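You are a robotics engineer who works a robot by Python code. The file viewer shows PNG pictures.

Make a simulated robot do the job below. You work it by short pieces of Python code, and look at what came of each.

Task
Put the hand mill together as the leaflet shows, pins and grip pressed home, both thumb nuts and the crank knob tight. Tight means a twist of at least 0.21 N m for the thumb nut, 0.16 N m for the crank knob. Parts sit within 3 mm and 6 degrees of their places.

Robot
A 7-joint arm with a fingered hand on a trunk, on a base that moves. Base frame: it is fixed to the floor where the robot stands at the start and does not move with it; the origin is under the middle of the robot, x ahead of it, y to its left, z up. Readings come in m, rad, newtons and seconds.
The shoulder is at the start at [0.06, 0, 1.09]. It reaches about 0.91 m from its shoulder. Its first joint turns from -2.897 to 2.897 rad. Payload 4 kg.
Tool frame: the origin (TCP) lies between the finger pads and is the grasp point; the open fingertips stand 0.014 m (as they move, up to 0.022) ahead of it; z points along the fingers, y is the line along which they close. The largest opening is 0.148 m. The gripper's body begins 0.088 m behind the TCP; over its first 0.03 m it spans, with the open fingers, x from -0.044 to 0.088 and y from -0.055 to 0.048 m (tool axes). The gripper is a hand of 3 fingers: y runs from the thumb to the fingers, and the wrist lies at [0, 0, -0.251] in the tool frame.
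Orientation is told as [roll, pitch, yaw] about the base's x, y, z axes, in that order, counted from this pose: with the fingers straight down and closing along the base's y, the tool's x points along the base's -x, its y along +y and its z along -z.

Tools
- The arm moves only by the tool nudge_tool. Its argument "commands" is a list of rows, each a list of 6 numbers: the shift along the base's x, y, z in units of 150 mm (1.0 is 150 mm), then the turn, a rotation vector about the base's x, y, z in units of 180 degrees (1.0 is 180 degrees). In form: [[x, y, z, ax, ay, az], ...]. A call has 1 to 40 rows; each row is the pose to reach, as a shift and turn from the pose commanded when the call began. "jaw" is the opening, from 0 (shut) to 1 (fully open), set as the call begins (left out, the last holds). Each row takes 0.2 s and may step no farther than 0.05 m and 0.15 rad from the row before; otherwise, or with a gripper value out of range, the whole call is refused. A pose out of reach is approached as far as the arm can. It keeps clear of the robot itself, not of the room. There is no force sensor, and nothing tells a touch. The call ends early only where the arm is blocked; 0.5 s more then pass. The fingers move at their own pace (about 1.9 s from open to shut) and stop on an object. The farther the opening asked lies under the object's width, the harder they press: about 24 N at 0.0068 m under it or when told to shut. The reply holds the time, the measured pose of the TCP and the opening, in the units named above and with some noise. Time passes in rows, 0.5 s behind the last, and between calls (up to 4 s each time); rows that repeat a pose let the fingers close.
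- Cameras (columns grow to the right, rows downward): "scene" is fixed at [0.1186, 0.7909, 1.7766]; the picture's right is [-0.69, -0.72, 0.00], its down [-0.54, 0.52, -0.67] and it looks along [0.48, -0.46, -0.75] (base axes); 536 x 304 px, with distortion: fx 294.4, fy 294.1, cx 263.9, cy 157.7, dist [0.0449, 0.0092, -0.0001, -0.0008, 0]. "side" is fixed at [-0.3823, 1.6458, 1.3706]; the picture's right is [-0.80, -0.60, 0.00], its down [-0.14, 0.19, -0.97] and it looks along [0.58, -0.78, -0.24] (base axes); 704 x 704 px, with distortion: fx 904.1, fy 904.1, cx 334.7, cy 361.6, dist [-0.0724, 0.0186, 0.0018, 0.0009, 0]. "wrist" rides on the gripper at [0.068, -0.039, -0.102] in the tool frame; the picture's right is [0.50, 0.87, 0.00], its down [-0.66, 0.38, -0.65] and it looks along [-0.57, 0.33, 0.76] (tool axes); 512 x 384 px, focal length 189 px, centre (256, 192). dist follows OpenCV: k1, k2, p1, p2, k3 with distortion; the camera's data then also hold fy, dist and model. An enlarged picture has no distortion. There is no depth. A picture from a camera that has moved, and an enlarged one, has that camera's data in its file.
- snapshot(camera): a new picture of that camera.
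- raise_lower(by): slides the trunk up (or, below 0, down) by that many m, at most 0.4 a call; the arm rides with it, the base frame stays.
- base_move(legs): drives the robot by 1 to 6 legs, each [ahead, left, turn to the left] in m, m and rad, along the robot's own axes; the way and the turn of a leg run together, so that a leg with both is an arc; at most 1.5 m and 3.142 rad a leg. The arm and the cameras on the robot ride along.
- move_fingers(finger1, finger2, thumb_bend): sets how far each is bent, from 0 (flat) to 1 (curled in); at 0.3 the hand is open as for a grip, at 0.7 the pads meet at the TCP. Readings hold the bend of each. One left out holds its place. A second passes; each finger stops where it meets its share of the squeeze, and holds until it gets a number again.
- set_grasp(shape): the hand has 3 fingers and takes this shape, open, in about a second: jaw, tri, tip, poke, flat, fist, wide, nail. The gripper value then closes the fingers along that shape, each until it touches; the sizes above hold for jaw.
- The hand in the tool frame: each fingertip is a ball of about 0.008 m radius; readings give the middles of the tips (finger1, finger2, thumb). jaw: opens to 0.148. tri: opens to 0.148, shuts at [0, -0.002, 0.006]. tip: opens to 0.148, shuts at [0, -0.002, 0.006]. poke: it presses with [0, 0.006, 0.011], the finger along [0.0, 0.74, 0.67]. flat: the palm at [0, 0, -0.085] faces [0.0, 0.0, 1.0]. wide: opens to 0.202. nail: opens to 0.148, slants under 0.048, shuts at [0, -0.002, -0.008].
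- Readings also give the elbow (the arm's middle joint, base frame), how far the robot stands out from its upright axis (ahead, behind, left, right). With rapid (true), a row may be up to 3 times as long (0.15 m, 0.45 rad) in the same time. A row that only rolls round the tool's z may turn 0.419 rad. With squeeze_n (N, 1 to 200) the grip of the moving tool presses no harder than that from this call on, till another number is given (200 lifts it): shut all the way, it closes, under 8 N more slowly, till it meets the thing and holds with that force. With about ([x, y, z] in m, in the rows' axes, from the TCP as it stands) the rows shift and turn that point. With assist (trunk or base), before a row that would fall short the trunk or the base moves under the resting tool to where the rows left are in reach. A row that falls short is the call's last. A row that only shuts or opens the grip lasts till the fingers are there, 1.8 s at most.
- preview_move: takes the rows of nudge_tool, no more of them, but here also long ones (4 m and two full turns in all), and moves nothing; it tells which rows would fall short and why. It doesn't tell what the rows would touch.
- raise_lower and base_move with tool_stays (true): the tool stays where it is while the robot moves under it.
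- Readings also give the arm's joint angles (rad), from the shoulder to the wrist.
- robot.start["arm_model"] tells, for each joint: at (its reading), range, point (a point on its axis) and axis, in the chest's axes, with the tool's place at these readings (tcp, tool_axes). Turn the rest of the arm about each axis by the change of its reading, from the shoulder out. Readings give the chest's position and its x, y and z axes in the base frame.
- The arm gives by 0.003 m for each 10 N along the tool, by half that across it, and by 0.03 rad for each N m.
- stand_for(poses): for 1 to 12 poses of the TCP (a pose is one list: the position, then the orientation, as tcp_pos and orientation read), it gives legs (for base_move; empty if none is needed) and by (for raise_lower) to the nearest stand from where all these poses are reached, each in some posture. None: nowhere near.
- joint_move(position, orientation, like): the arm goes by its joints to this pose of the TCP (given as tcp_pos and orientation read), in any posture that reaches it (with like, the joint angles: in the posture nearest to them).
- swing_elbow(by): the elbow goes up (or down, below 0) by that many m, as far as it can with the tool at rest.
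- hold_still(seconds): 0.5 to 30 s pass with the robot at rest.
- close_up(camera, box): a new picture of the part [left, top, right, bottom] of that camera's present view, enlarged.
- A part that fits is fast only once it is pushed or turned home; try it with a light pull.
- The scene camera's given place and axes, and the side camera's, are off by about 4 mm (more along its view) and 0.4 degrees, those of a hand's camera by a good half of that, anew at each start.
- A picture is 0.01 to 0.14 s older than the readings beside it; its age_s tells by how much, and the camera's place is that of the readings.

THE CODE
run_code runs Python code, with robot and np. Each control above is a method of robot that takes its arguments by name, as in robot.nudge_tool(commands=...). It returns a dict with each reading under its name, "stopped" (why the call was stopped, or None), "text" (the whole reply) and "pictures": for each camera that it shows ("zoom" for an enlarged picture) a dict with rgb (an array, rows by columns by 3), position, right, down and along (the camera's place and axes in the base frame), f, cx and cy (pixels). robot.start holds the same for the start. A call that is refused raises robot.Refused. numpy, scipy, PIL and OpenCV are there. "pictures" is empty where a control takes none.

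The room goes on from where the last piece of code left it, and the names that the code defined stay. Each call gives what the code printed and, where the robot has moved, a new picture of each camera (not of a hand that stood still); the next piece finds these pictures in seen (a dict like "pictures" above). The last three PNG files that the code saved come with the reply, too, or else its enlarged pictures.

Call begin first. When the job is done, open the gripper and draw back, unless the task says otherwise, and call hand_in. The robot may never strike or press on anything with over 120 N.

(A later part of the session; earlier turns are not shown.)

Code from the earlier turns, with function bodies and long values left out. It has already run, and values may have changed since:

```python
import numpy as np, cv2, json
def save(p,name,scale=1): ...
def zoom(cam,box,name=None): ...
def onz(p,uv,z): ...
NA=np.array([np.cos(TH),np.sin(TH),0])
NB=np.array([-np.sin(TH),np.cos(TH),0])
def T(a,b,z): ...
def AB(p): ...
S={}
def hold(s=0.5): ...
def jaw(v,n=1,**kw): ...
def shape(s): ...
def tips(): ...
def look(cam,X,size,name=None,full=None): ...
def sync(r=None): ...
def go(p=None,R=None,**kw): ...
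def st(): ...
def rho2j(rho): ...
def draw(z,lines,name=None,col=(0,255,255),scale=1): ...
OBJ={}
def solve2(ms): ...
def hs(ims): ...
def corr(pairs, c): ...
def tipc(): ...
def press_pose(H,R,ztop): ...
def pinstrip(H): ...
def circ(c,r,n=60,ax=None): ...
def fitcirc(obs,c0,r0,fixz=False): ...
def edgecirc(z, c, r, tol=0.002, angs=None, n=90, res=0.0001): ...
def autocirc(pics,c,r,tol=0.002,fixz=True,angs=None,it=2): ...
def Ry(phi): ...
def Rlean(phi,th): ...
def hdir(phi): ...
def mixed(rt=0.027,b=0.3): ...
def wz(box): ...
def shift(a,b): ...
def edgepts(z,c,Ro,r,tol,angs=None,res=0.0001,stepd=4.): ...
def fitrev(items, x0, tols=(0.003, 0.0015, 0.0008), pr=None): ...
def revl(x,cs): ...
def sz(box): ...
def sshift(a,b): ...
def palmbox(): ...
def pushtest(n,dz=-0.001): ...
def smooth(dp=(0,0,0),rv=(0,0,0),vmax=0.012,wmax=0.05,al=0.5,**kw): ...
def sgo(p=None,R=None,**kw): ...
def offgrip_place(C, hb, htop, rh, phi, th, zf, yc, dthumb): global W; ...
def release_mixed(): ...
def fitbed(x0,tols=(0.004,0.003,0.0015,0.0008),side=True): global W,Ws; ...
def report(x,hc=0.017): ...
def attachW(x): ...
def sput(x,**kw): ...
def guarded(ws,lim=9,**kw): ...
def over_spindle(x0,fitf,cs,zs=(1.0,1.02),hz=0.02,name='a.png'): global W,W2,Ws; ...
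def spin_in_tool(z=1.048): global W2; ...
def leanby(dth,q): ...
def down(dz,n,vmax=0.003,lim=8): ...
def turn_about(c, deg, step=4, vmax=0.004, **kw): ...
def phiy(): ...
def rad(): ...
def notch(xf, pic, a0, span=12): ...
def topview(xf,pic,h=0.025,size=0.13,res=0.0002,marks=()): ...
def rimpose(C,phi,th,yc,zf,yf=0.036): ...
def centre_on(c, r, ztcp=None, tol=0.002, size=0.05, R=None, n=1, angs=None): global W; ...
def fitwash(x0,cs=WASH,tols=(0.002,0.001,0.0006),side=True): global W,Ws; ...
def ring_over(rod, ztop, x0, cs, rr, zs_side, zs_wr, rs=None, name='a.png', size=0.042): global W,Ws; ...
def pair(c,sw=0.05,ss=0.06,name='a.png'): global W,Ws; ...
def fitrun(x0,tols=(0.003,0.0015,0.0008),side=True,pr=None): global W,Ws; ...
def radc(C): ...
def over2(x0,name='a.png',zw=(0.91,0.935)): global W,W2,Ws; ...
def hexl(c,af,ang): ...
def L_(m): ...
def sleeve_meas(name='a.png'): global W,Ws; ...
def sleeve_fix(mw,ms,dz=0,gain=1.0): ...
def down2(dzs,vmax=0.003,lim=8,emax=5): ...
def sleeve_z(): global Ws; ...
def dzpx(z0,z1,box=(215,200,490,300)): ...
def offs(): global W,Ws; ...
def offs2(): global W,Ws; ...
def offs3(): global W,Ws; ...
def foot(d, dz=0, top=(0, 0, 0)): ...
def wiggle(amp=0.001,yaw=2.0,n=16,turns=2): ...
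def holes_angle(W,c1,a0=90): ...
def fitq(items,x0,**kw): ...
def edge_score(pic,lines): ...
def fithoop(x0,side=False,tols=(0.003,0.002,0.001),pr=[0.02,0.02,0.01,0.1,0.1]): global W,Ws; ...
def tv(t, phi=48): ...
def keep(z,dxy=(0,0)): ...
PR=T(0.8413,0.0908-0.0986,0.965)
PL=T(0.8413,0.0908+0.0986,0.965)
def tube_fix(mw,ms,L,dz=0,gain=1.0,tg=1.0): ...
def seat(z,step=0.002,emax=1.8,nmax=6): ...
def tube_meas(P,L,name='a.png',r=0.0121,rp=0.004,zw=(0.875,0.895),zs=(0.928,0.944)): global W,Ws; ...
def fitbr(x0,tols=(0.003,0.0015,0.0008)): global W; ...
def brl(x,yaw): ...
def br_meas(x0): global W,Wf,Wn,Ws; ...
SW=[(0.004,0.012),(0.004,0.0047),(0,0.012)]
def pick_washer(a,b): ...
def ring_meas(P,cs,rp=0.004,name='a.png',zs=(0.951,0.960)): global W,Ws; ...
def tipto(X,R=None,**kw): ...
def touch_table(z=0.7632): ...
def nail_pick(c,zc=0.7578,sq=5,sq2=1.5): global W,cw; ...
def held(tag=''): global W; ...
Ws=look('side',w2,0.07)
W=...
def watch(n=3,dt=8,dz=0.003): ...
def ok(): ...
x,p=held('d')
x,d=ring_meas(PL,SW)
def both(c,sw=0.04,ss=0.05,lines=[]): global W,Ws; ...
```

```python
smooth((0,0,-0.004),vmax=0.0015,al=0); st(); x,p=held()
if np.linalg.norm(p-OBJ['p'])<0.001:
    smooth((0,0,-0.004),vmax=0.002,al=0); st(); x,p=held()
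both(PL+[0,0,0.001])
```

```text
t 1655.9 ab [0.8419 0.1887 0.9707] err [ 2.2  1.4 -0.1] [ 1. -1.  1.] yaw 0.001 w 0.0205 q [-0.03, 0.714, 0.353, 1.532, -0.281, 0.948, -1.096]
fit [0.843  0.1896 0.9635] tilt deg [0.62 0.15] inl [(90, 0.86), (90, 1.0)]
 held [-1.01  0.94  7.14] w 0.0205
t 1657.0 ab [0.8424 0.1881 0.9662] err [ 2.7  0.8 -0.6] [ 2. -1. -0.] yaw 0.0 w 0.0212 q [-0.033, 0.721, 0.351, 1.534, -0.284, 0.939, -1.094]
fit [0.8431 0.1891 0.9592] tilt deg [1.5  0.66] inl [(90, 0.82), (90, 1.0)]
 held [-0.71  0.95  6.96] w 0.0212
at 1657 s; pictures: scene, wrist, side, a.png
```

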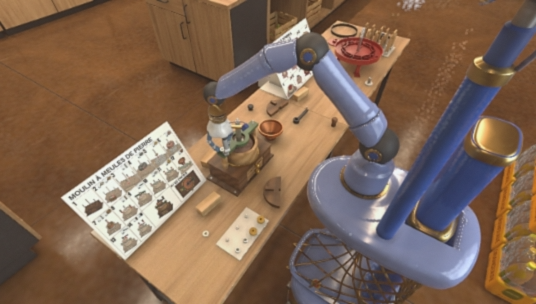

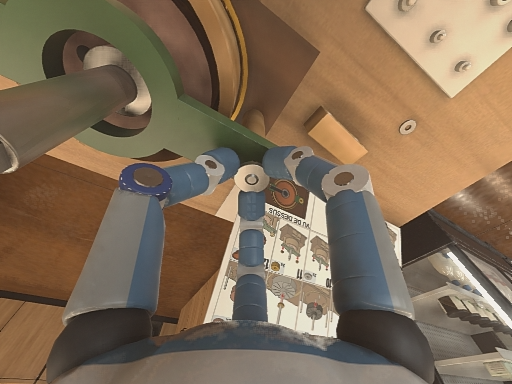

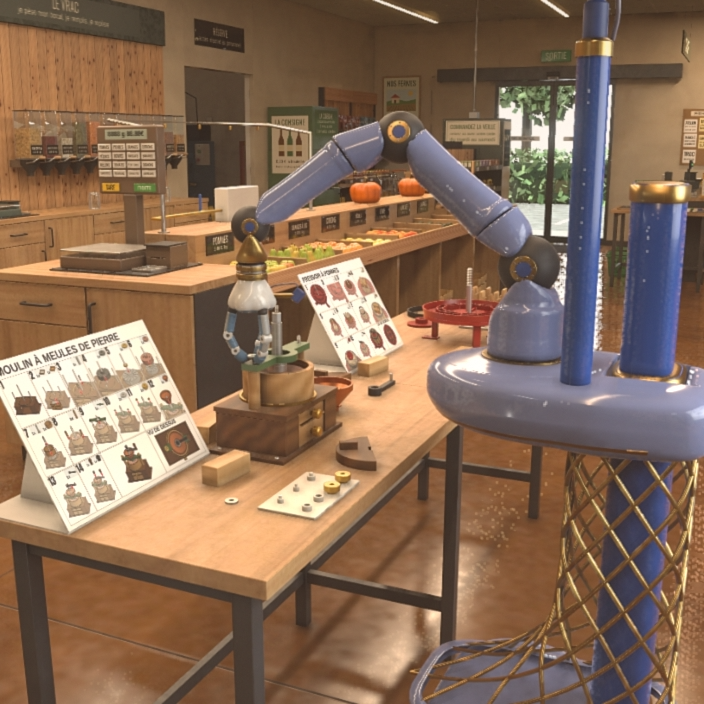

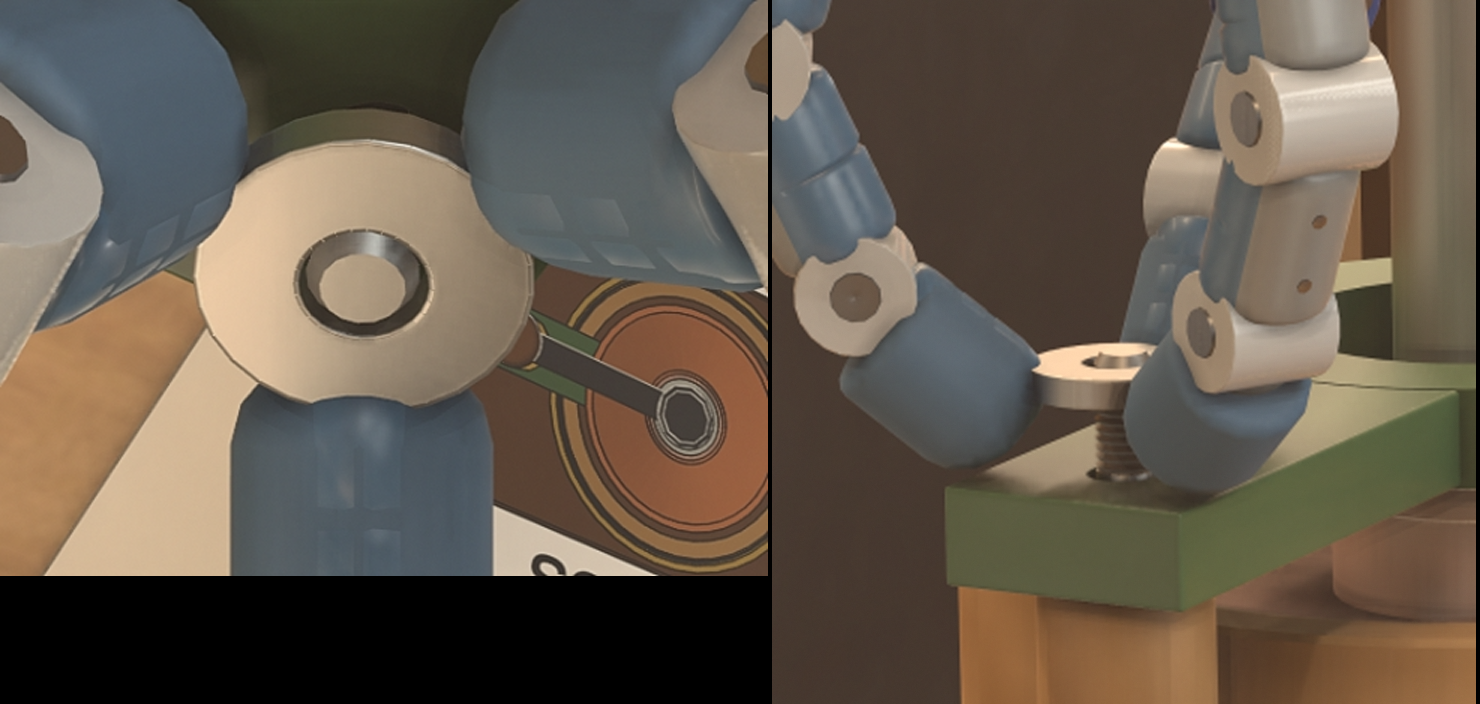

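```python
smooth((0,0,-0.0015),vmax=0.0015,al=0); jaw(rho2j(0.027),squeeze_n=200); hold(); smooth((0,0,0.02),vmax=0.008); both(PL+[0,0,-0.008],0.05,0.05)
```

```text
at 1660 s; pictures: scene, wrist, side, a.png
```

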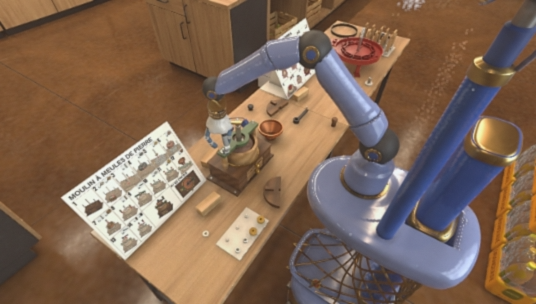

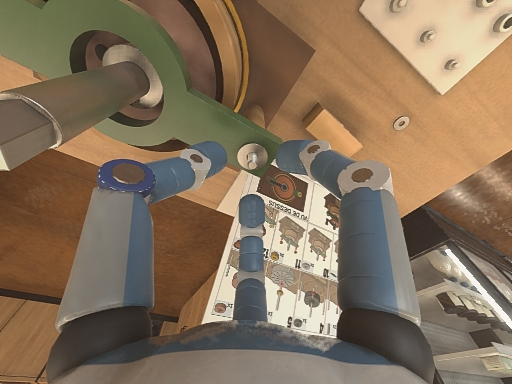

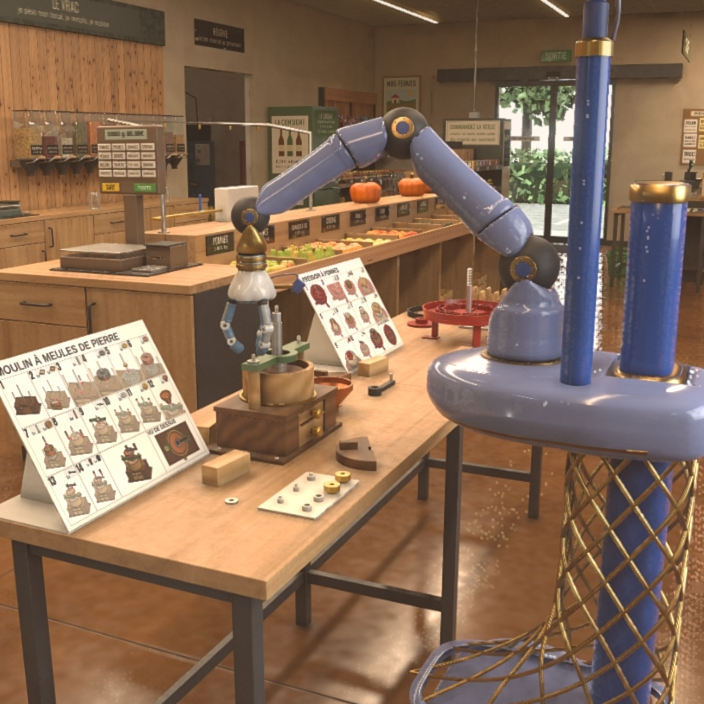

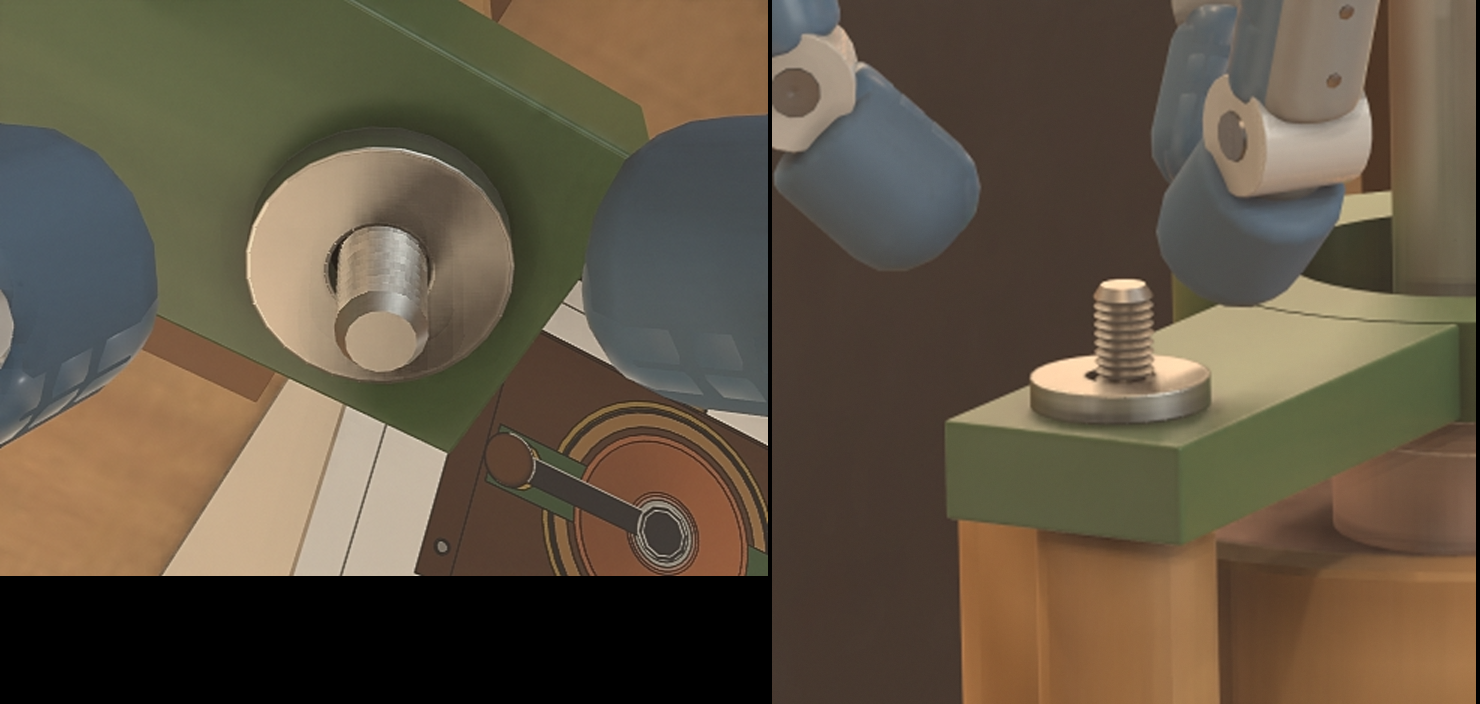

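```python
smooth((0,0,0.02),vmax=0.012); go(T(0.78,0.30,1.0),Ry(90)); go(T(0.68,0.40,0.87),Ry(60)); shape('nail'); jaw(0.034/0.148,squeeze_n=200)
go(T(0.6707,0.4064,0.80),Ry(60),step=0.015); smooth((0,0,-0.012),vmax=0.005,al=0.5)
W=look('wrist',T(0.6707,0.4064,0.7736),0.04); pg,r_,q_=autocirc([W],T(0.6707,0.4064,0.7736),0.006,tol=0.002); print(AB(pg),r_,q_); st()
save(draw(W,[circ(pg,r_)],scale=1.5),'b.png')
smooth((0,0,0.03),vmax=0.012); go(T(0.765,0.425,0.81),Ry(60),step=0.015)
W=look('wrist',T(0.765,0.425,0.7646),0.08,'a.png')
```

```text
[0.6715 0.4061 0.7736] 0.0060006580382350625 0.6923076923076923
t 1670.9 ab [0.6706 0.4059 0.7878] err [ 0.5  0.4 -0. ] [-1.  2. -0.] yaw -0.524 w 0.0327 q [-0.705, 0.997, 0.159, 1.649, -0.265, 0.52, -0.017]
at 1674 s; pictures: scene, wrist, side, b.png, a.png
```

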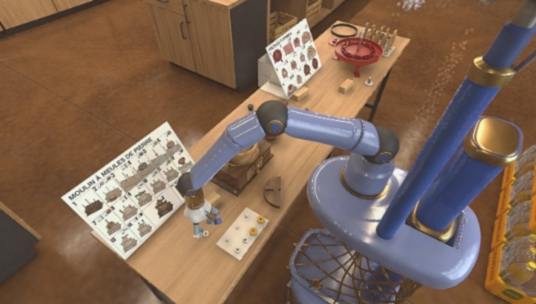

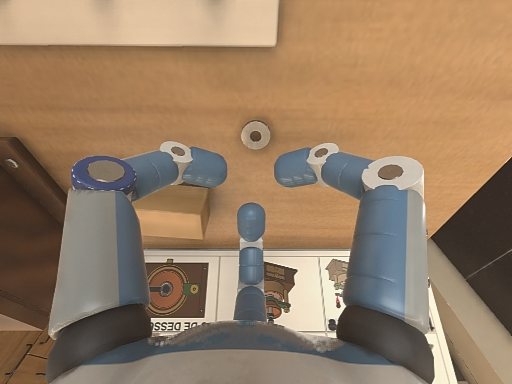

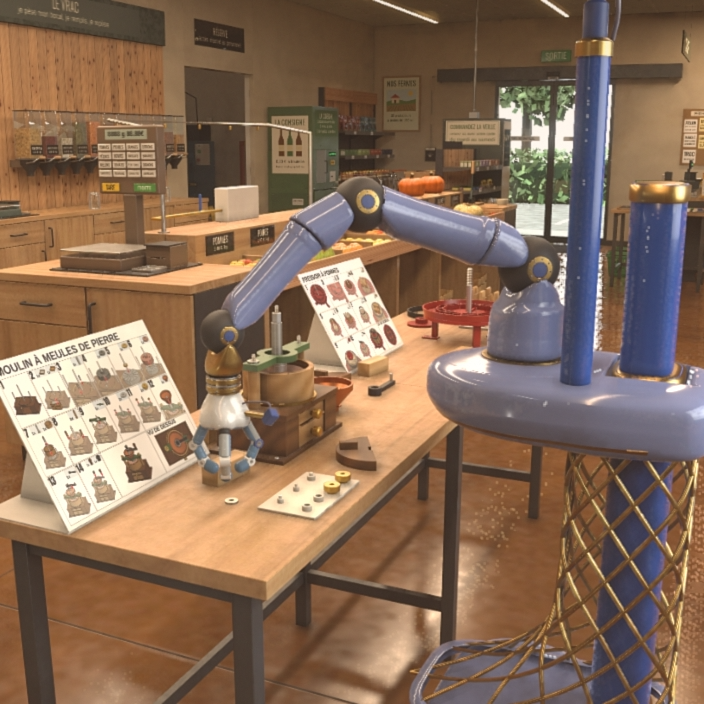

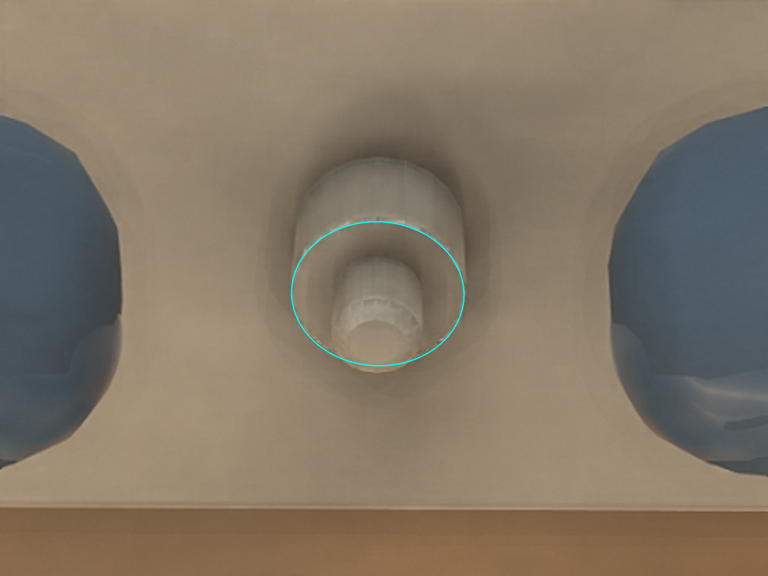

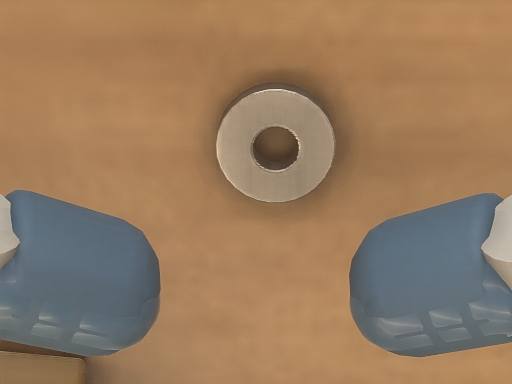

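```python
c=onz(W,[275,146],0.7646); c=centre_on(c,0.012,0.785,size=0.05); c=centre_on(c,0.012,0.768,size=0.05,tol=0.0015); c=centre_on(c,0.012,0.763,size=0.05,tol=0.0015); cw=c
smooth((0,0,0.7578-S['cp'][2]),vmax=0.002,al=0); st()
jaw(0,squeeze_n=5); hold(); print(tips().ravel(),S['grip_width'])
assert 0.0175<S['grip_width']<0.022
t0=S['t']; pg=T(0.671,0.4062,0.7736)
smooth((0,0,0.028),vmax=0.009,al=0.5); print(S['grip_width'],S['t']-t0); assert S['grip_width']>0.016
OBJ['p']=np.array([0,0,0.0]); x,p=held()
sgo(np.r_[pg[:2],0.785]-S['cR']@np.r_[p[:2],0],vmax=0.022,al=0.7); print(S['grip_width'],S['t']-t0); st(); assert S['grip_width']>0.015
d=np.r_[pg[:2],0.7755]-S['cR']@np.r_[p[:2],0]-S['cp']; smooth(d,vmax=0.005,al=0); st(); print(S['t']-t0)
both(pg+[0,0,0.003],0.05,0.06); im0=draw(W,[])
jaw(0.034/0.148,squeeze_n=200); hold(); W=look('wrist',pg,0.05); save(hs([im0,draw(W,[])]),'b.png')
```

```text
circle [0.7557 0.429  0.7646] 0.0119 1.0 off [-10.6   2.9   0. ]
circle [0.7559 0.4288 0.7646] 0.0119 0.93 off [ 0.3 -0.1  0. ]
circle [0.7549 0.4288 0.7646] 0.0119 0.96 off [0.2 0.6 0. ]
t 1677.8 ab [0.7548 0.4286 0.7596] err [-0.9 -0.6  1.8] [ 1. -1.  1.] yaw -0.522 w 0.0339 q [-0.634, 1.218, 0.182, 1.234, -0.262, 0.707, -0.145]
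[ 0.015   0.0082 -0.0093 -0.0153  0.0079 -0.009   0.0009 -0.0176 -0.0089] 0.0205
0.02 1.2999999999999545
fit [0.7551 0.4289 0.7846] tilt deg [-0.25 -2.32] inl [(90, 0.86), (90, 0.79)]
 held [-0.48 -0.02  0.66] w 0.02
0.02 3.0
t 1682.0 ab [0.6695 0.4069 0.785 ] err [-1.1  0.4  0. ] [ 1. -2.  1.] yaw -0.522 w 0.02 q [-0.716, 1.0, 0.148, 1.655, -0.264, 0.501, -0.014]
t 1682.9 ab [0.6719 0.4062 0.7766] err [ 1.3 -0.2  1.1] [-0.  1.  0.] yaw -0.522 w 0.02 q [-0.712, 1.023, 0.147, 1.642, -0.267, 0.492, -0.017]
3.900000000000091
at 1685 s; pictures: scene, wrist, side, a.png, b.png
```

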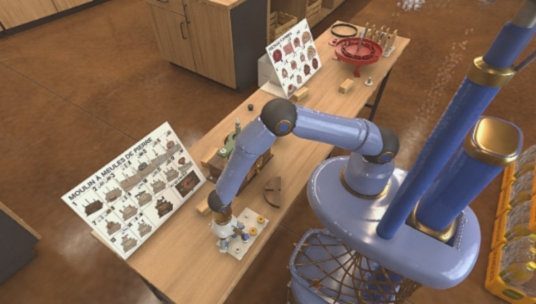

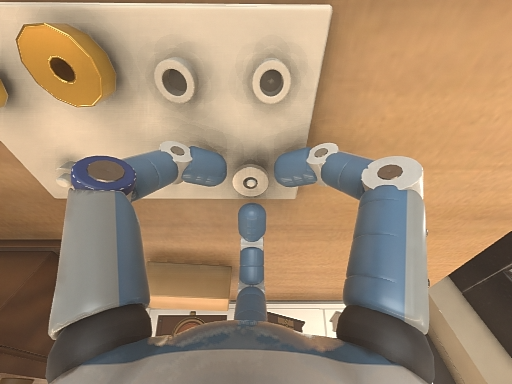

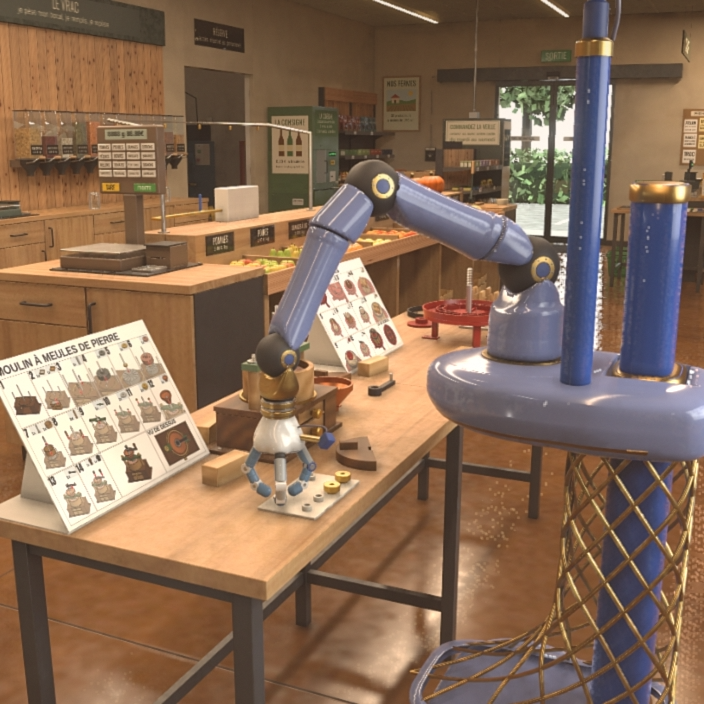

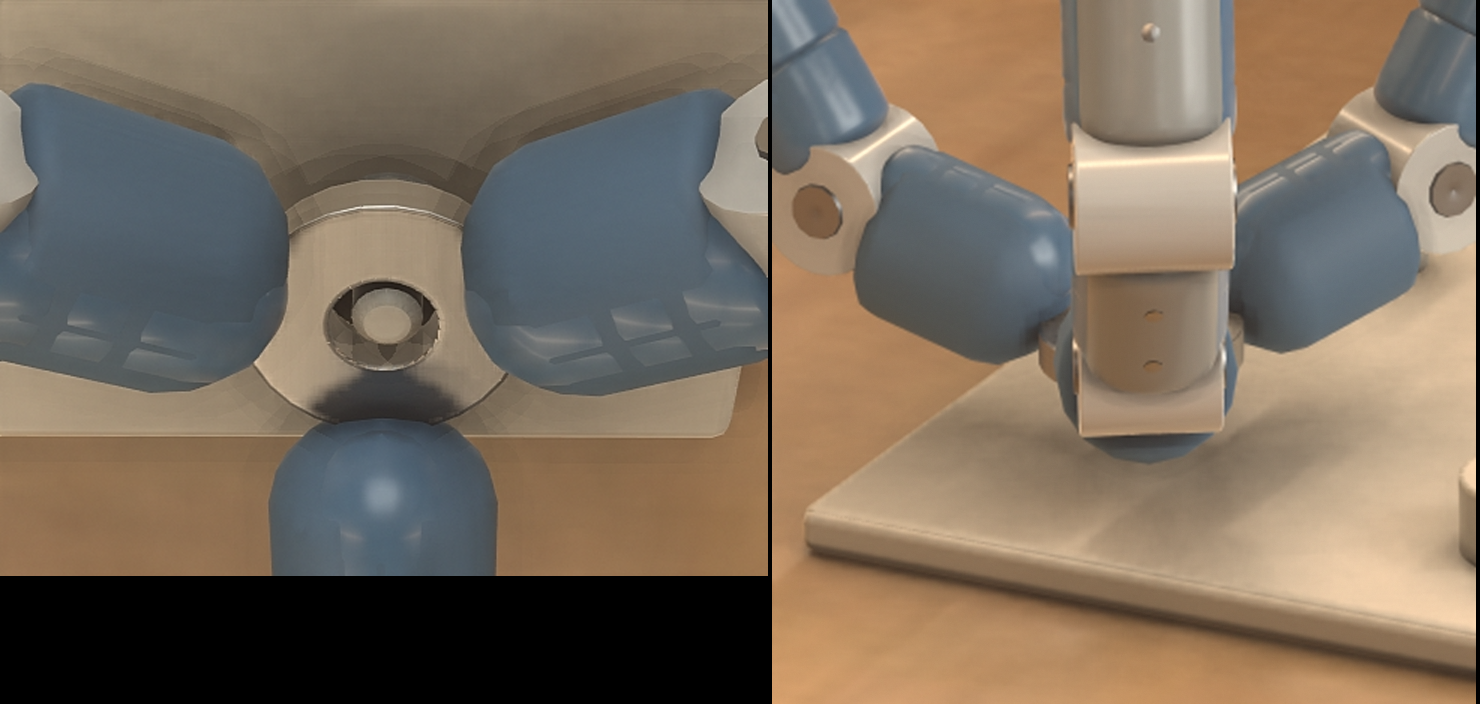

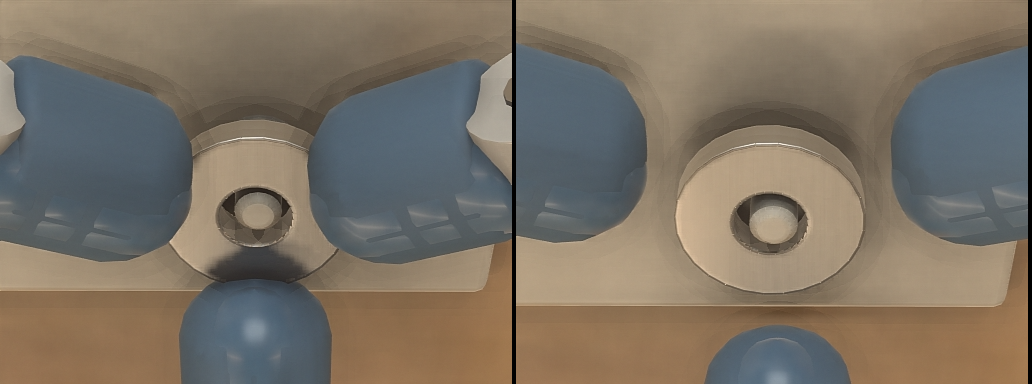

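```python
smooth((0,0,0.05),vmax=0.012); shape('jaw'); jaw(rho2j(0.027),squeeze_n=200); go(T(0.671,0.4062,0.81),Ry(90),step=0.015)
c=centre_on(T(0.671,0.4062,0.7775),0.012,0.795,size=0.045); c=centre_on(c,0.012,0.785,size=0.045,tol=0.0015); w2=c
smooth((0,0,0.779-S['cp'][2]),vmax=0.002,al=0); st()
W=look('wrist',w2,0.05); c_,r_,q_=autocirc([W],w2,0.012,tol=0.0015); print('in tool',W['mR'].T@(c_-W['mp']),r_)
smooth((0,0,0.0015),al=0); st()
jaw(0,squeeze_n=3); hold(); hold(); print(tips().ravel(),S['grip_width'])
OBJ['p']=np.array([0,0,0.0064])
smooth((0,0,0.004),vmax=0.002,al=0); x,p=held('0'); hold(5); x,p=held('1'); im0=draw(W,revl(x,SW))
both(S['mp']-[0,0,0.005],0.04,0.06)
```

```text
circle [0.6712 0.4057 0.7775] 0.012 0.88 off [-0.4 -0.1  0. ]
circle [0.6723 0.4065 0.7775] 0.0121 0.96 off [0.6 0.3 0. ]
t 1694.1 ab [0.6713 0.4068 0.7813] err [-0.2  0.7  2.3] [ 1.  0. -1.] yaw 0.004 w 0.0381 q [-0.635, 1.026, 0.253, 1.644, -0.443, 0.529, -0.41]
in tool [-0.0002 -0.      0.0038] 0.012116754310214023
t 1694.9 ab [0.671  0.4067 0.7818] err [-0.5  0.5  1.3] [-0. -1. -1.] yaw 0.003 w 0.0379 q [-0.639, 1.023, 0.251, 1.648, -0.443, 0.527, -0.407]
[ 0.0162  0.0091  0.0066 -0.0154  0.0092  0.0065  0.0002 -0.0163  0.0064] 0.0194
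fit [0.6718 0.4068 0.7777] tilt deg [-0.03 -0.55] inl [(90, 0.83), (90, 0.97)]
0 held [0.01 0.9  6.95] w 0.0192
fit [0.6717 0.4068 0.7784] tilt deg [1.21 1.44] inl [(90, 0.81), (90, 0.87)]
1 held [0.19 0.74 6.11] w 0.0201
at 1703 s; pictures: scene, wrist, side, a.png
```

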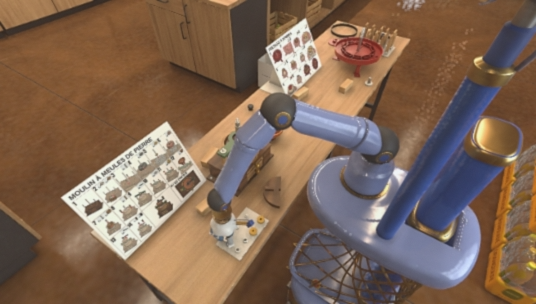

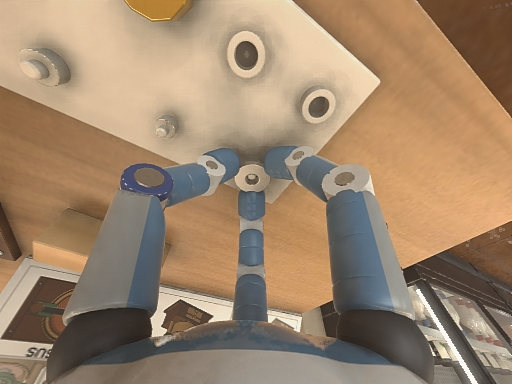

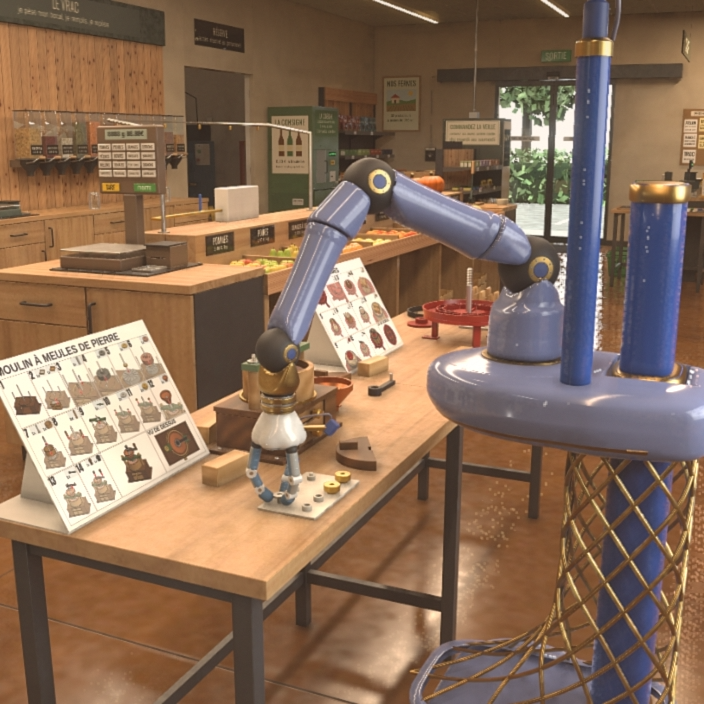

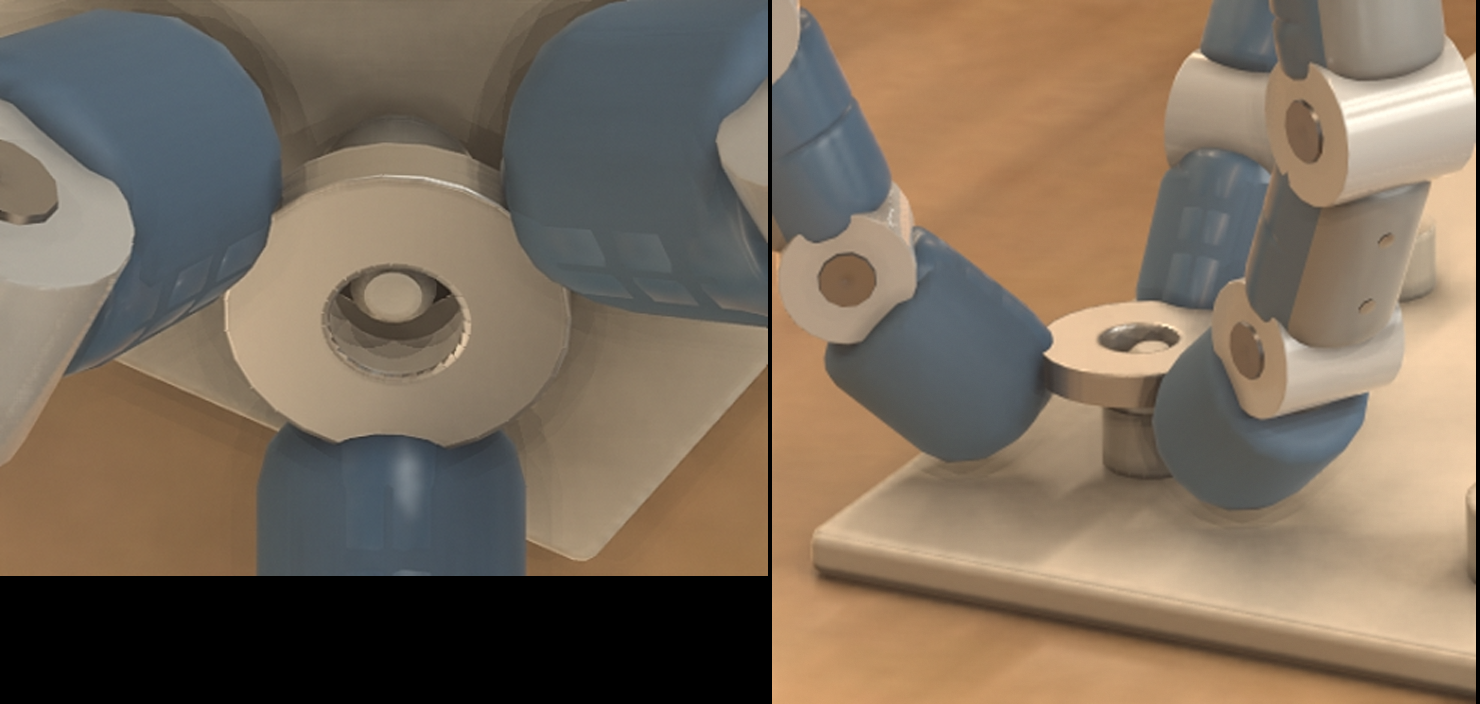

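```python
smooth((0,0,0.012),vmax=0.004); ok(); smooth((0,0,0.03),vmax=0.010); ok(); x,p=held('b'); attachW(np.r_[x[:3],0,0,0])
sgo(T(0.70,0.27,0.93),Ry(90),vmax=0.016); ok(); x,p=held('c'); assert np.linalg.norm(p-OBJ['p'])<0.0015
sgo(T(0.70,-0.02,0.99),Ry(90),vmax=0.018); ok(); x,p=held('d'); assert np.linalg.norm(p-OBJ['p'])<0.0015
sput([0.8413,-0.0078,0.982,0,0,0],vmax=0.012); ok(); sput([0.8413,-0.0078,0.9675,0,0,0],vmax=0.005,al=0); ok(); st()
both(PR+[0,0,0.001])
```

```text
fit [0.6716 0.4058 0.8216] tilt deg [1.87 2.86] inl [(90, 0.79), (90, 0.89)]
b held [0.92 0.57 5.28] w 0.0204
fit [0.6991 0.2718 0.9224] tilt deg [1.08 1.36] inl [(90, 0.86), (90, 0.83)]
c held [-0.15  1.25  6.98] w 0.0203
Traceback (most recent call last):
  File "code220", line 2, in <module>
    sgo(T(0.70,0.27,0.93),Ry(90),vmax=0.016); ok(); x,p=held('c'); assert np.linalg.norm(p-OBJ['p'])<0.0015
                                                                          ^^^^^^^^^^^^^^^^^^^^^^^^^^^^^^^^^
AssertionError
at 1710 s; pictures: scene, wrist, side, 4056_zoom.png, 4060_zoom.png
```

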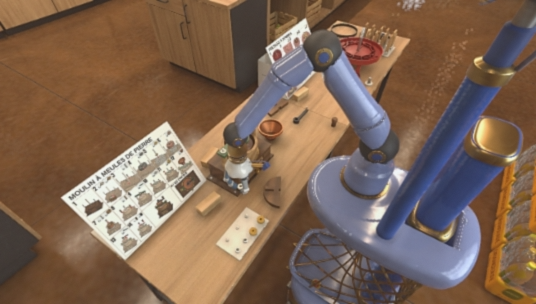

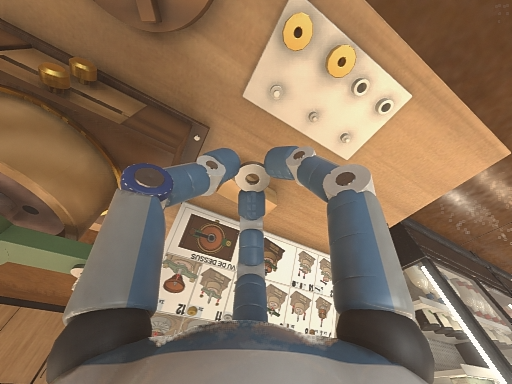

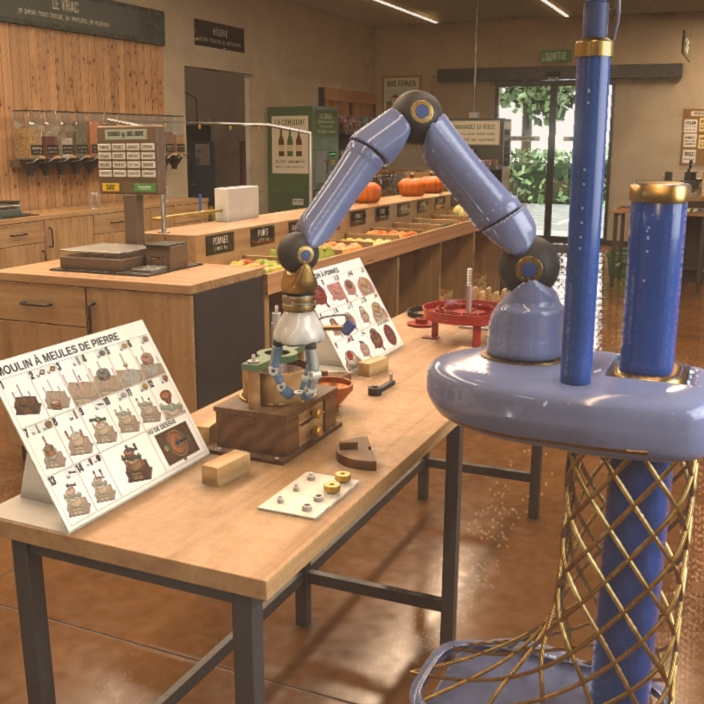

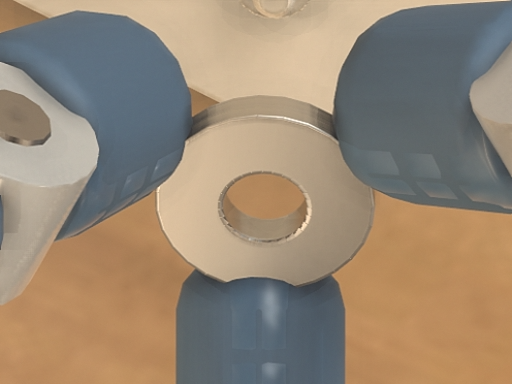

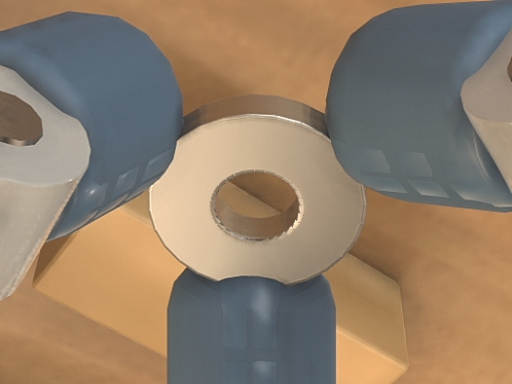

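```python
OBJ['p']=np.array([0.0,0.001,0.0066])
sgo(T(0.70,-0.02,0.99),Ry(90),vmax=0.018); ok(); x,p=held('d')
sput([0.8413,-0.0078,0.982,0,0,0],vmax=0.012); ok(); sput([0.8413,-0.0078,0.9675,0,0,0],vmax=0.005,al=0); ok(); st()
both(PR+[0,0,0.001])
```

```text
fit [ 0.6999 -0.018   0.9842] tilt deg [0.08 0.33] inl [(90, 0.89), (90, 0.94)]
d held [0.1  1.18 6.86] w 0.0203
t 1721.0 ab [ 0.8419 -0.0078  0.9745] err [0.6 1.  0.4] [ 2. -1.  2.] yaw 0.006 w 0.0194 q [0.358, 0.658, 0.344, 1.618, -0.265, 0.908, -1.489]
at 1721 s; pictures: scene, wrist, side, a.png
```

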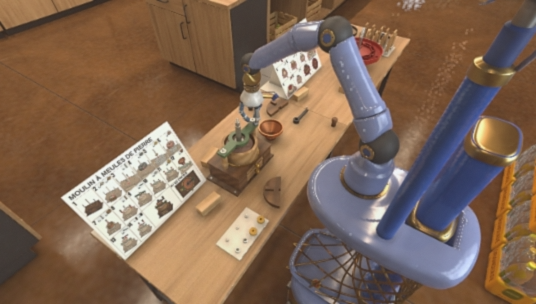

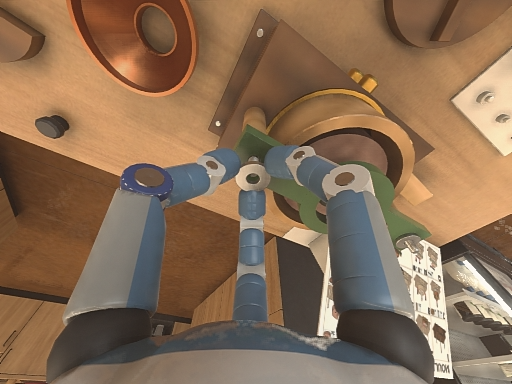

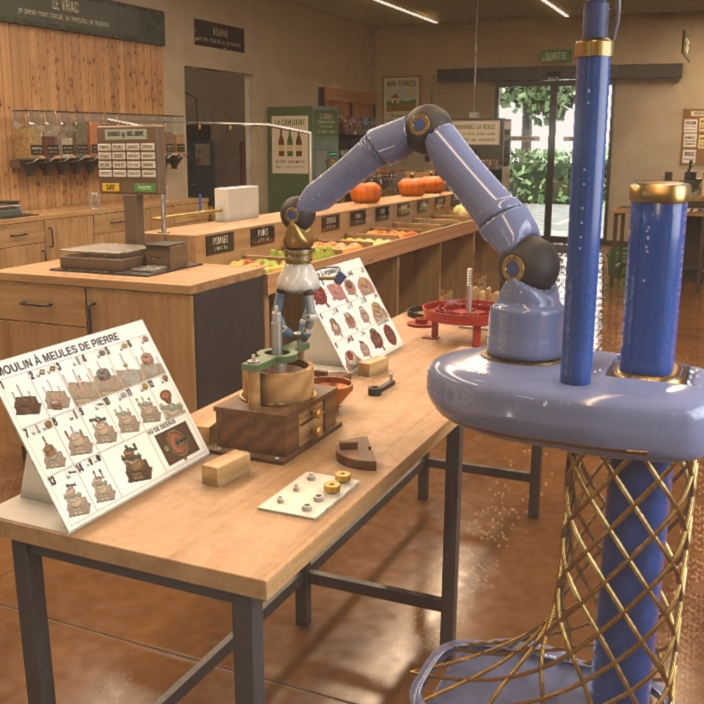

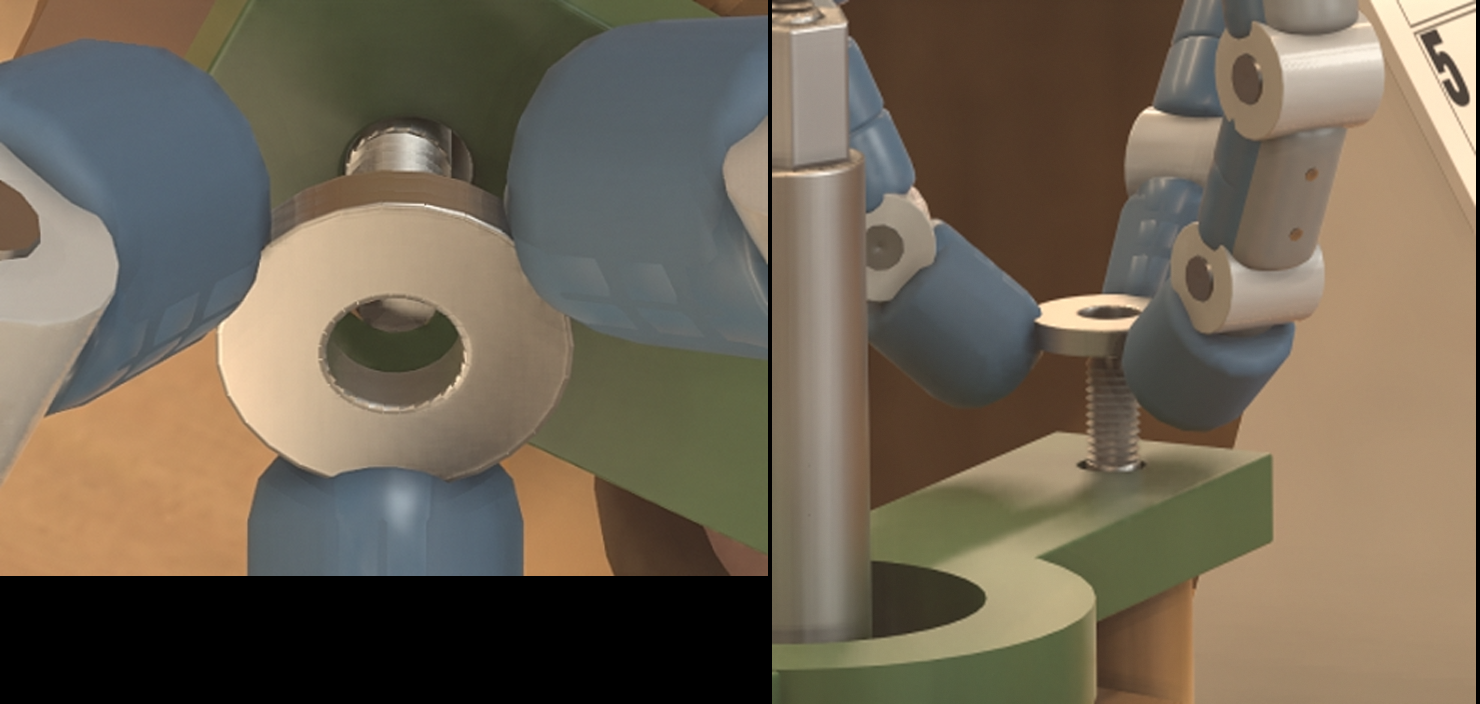

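```python
smooth((0,0,-0.004),vmax=0.0015,al=0); st(); x,p=held(); ok()
smooth((0,0,-0.005),vmax=0.002,al=0); st(); x,p=held(); ok()
both(PR+[0,0,0.001])
```

```text
t 1722.4 ab [ 0.8414 -0.0086  0.9701] err [ 0.1  0.2 -0. ] [ 1. -1.  1.] yaw 0.005 w 0.0196 q [0.356, 0.661, 0.342, 1.627, -0.267, 0.895, -1.485]
fit [ 0.8417 -0.0072  0.9624] tilt deg [-0.35  0.  ] inl [(90, 0.89), (90, 1.0)]
 held [-0.29  1.46  7.62] w 0.0196
t 1723.5 ab [ 0.8413 -0.0093  0.9657] err [ 0.  -0.5  0.6] [ 2. -1.  0.] yaw 0.004 w 0.0196 q [0.356, 0.668, 0.339, 1.63, -0.271, 0.885, -1.484]
fit [ 0.8415 -0.0078  0.9582] tilt deg [-0.32 -0.27] inl [(90, 0.88), (90, 0.74)]
 held [-0.23  1.47  7.5 ] w 0.0196
at 1724 s; pictures: scene, wrist, side, a.png
```

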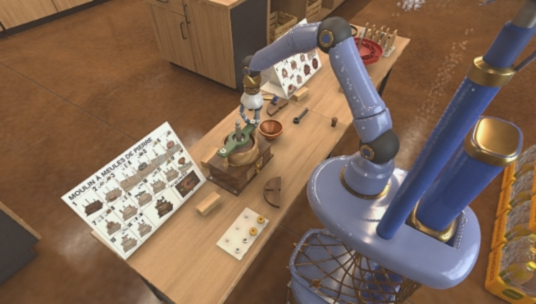

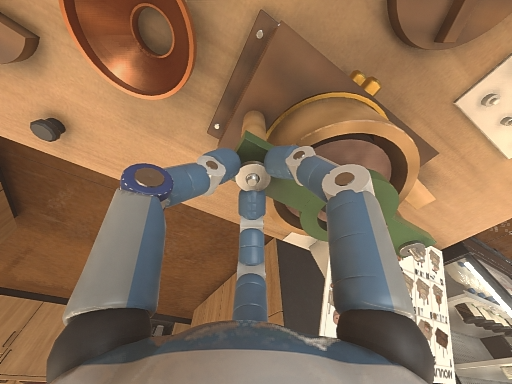

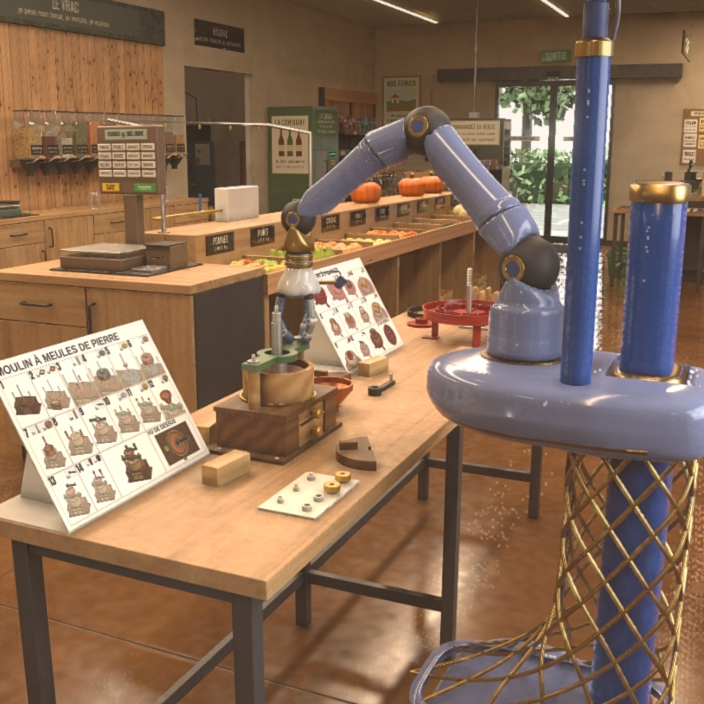

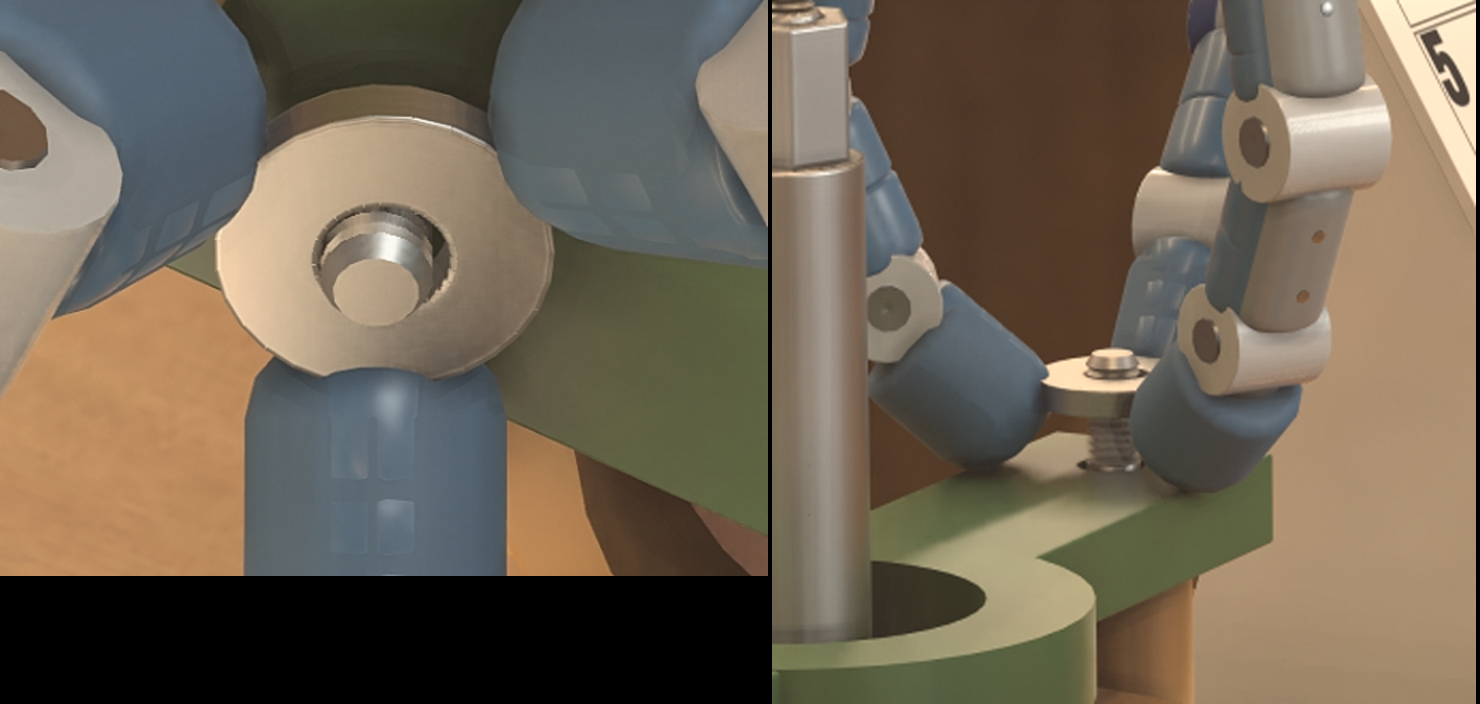

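```python
jaw(rho2j(0.027),squeeze_n=200); hold(); smooth((0,0,0.02),vmax=0.008); both(PR+[0,0,-0.008],0.05,0.05)
smooth((0,0,0.02),vmax=0.012); go(T(0.70,-0.02,1.02),Ry(90)); go(T(0.63,0.27,0.92),Ry(90)); jaw(rho2j(0.032)); go(T(0.612,0.273,0.84),Ry(90)); st()
n1=T(0.612,0.273,0.783); n2=T(0.607,0.329,0.783)
W=look('wrist',n1,0.05); Ws=look('side',(n1+n2)/2,0.07); save(hs([draw(W,[],scale=1.5),draw(Ws,[])]),'b.png')
zoom('side',[0,310,220,540],'c.png');
```

```text
t 1733.3 ab [0.6103 0.273  0.8404] err [-1.7 -0.   0.4] [-2. -2. -4.] yaw -0.004 w 0.0487 q [-0.492, 0.668, 0.225, 2.227, -0.51, 0.293, -0.4]
at 1733 s; pictures: scene, wrist, side, a.png, b.png, c.png
```

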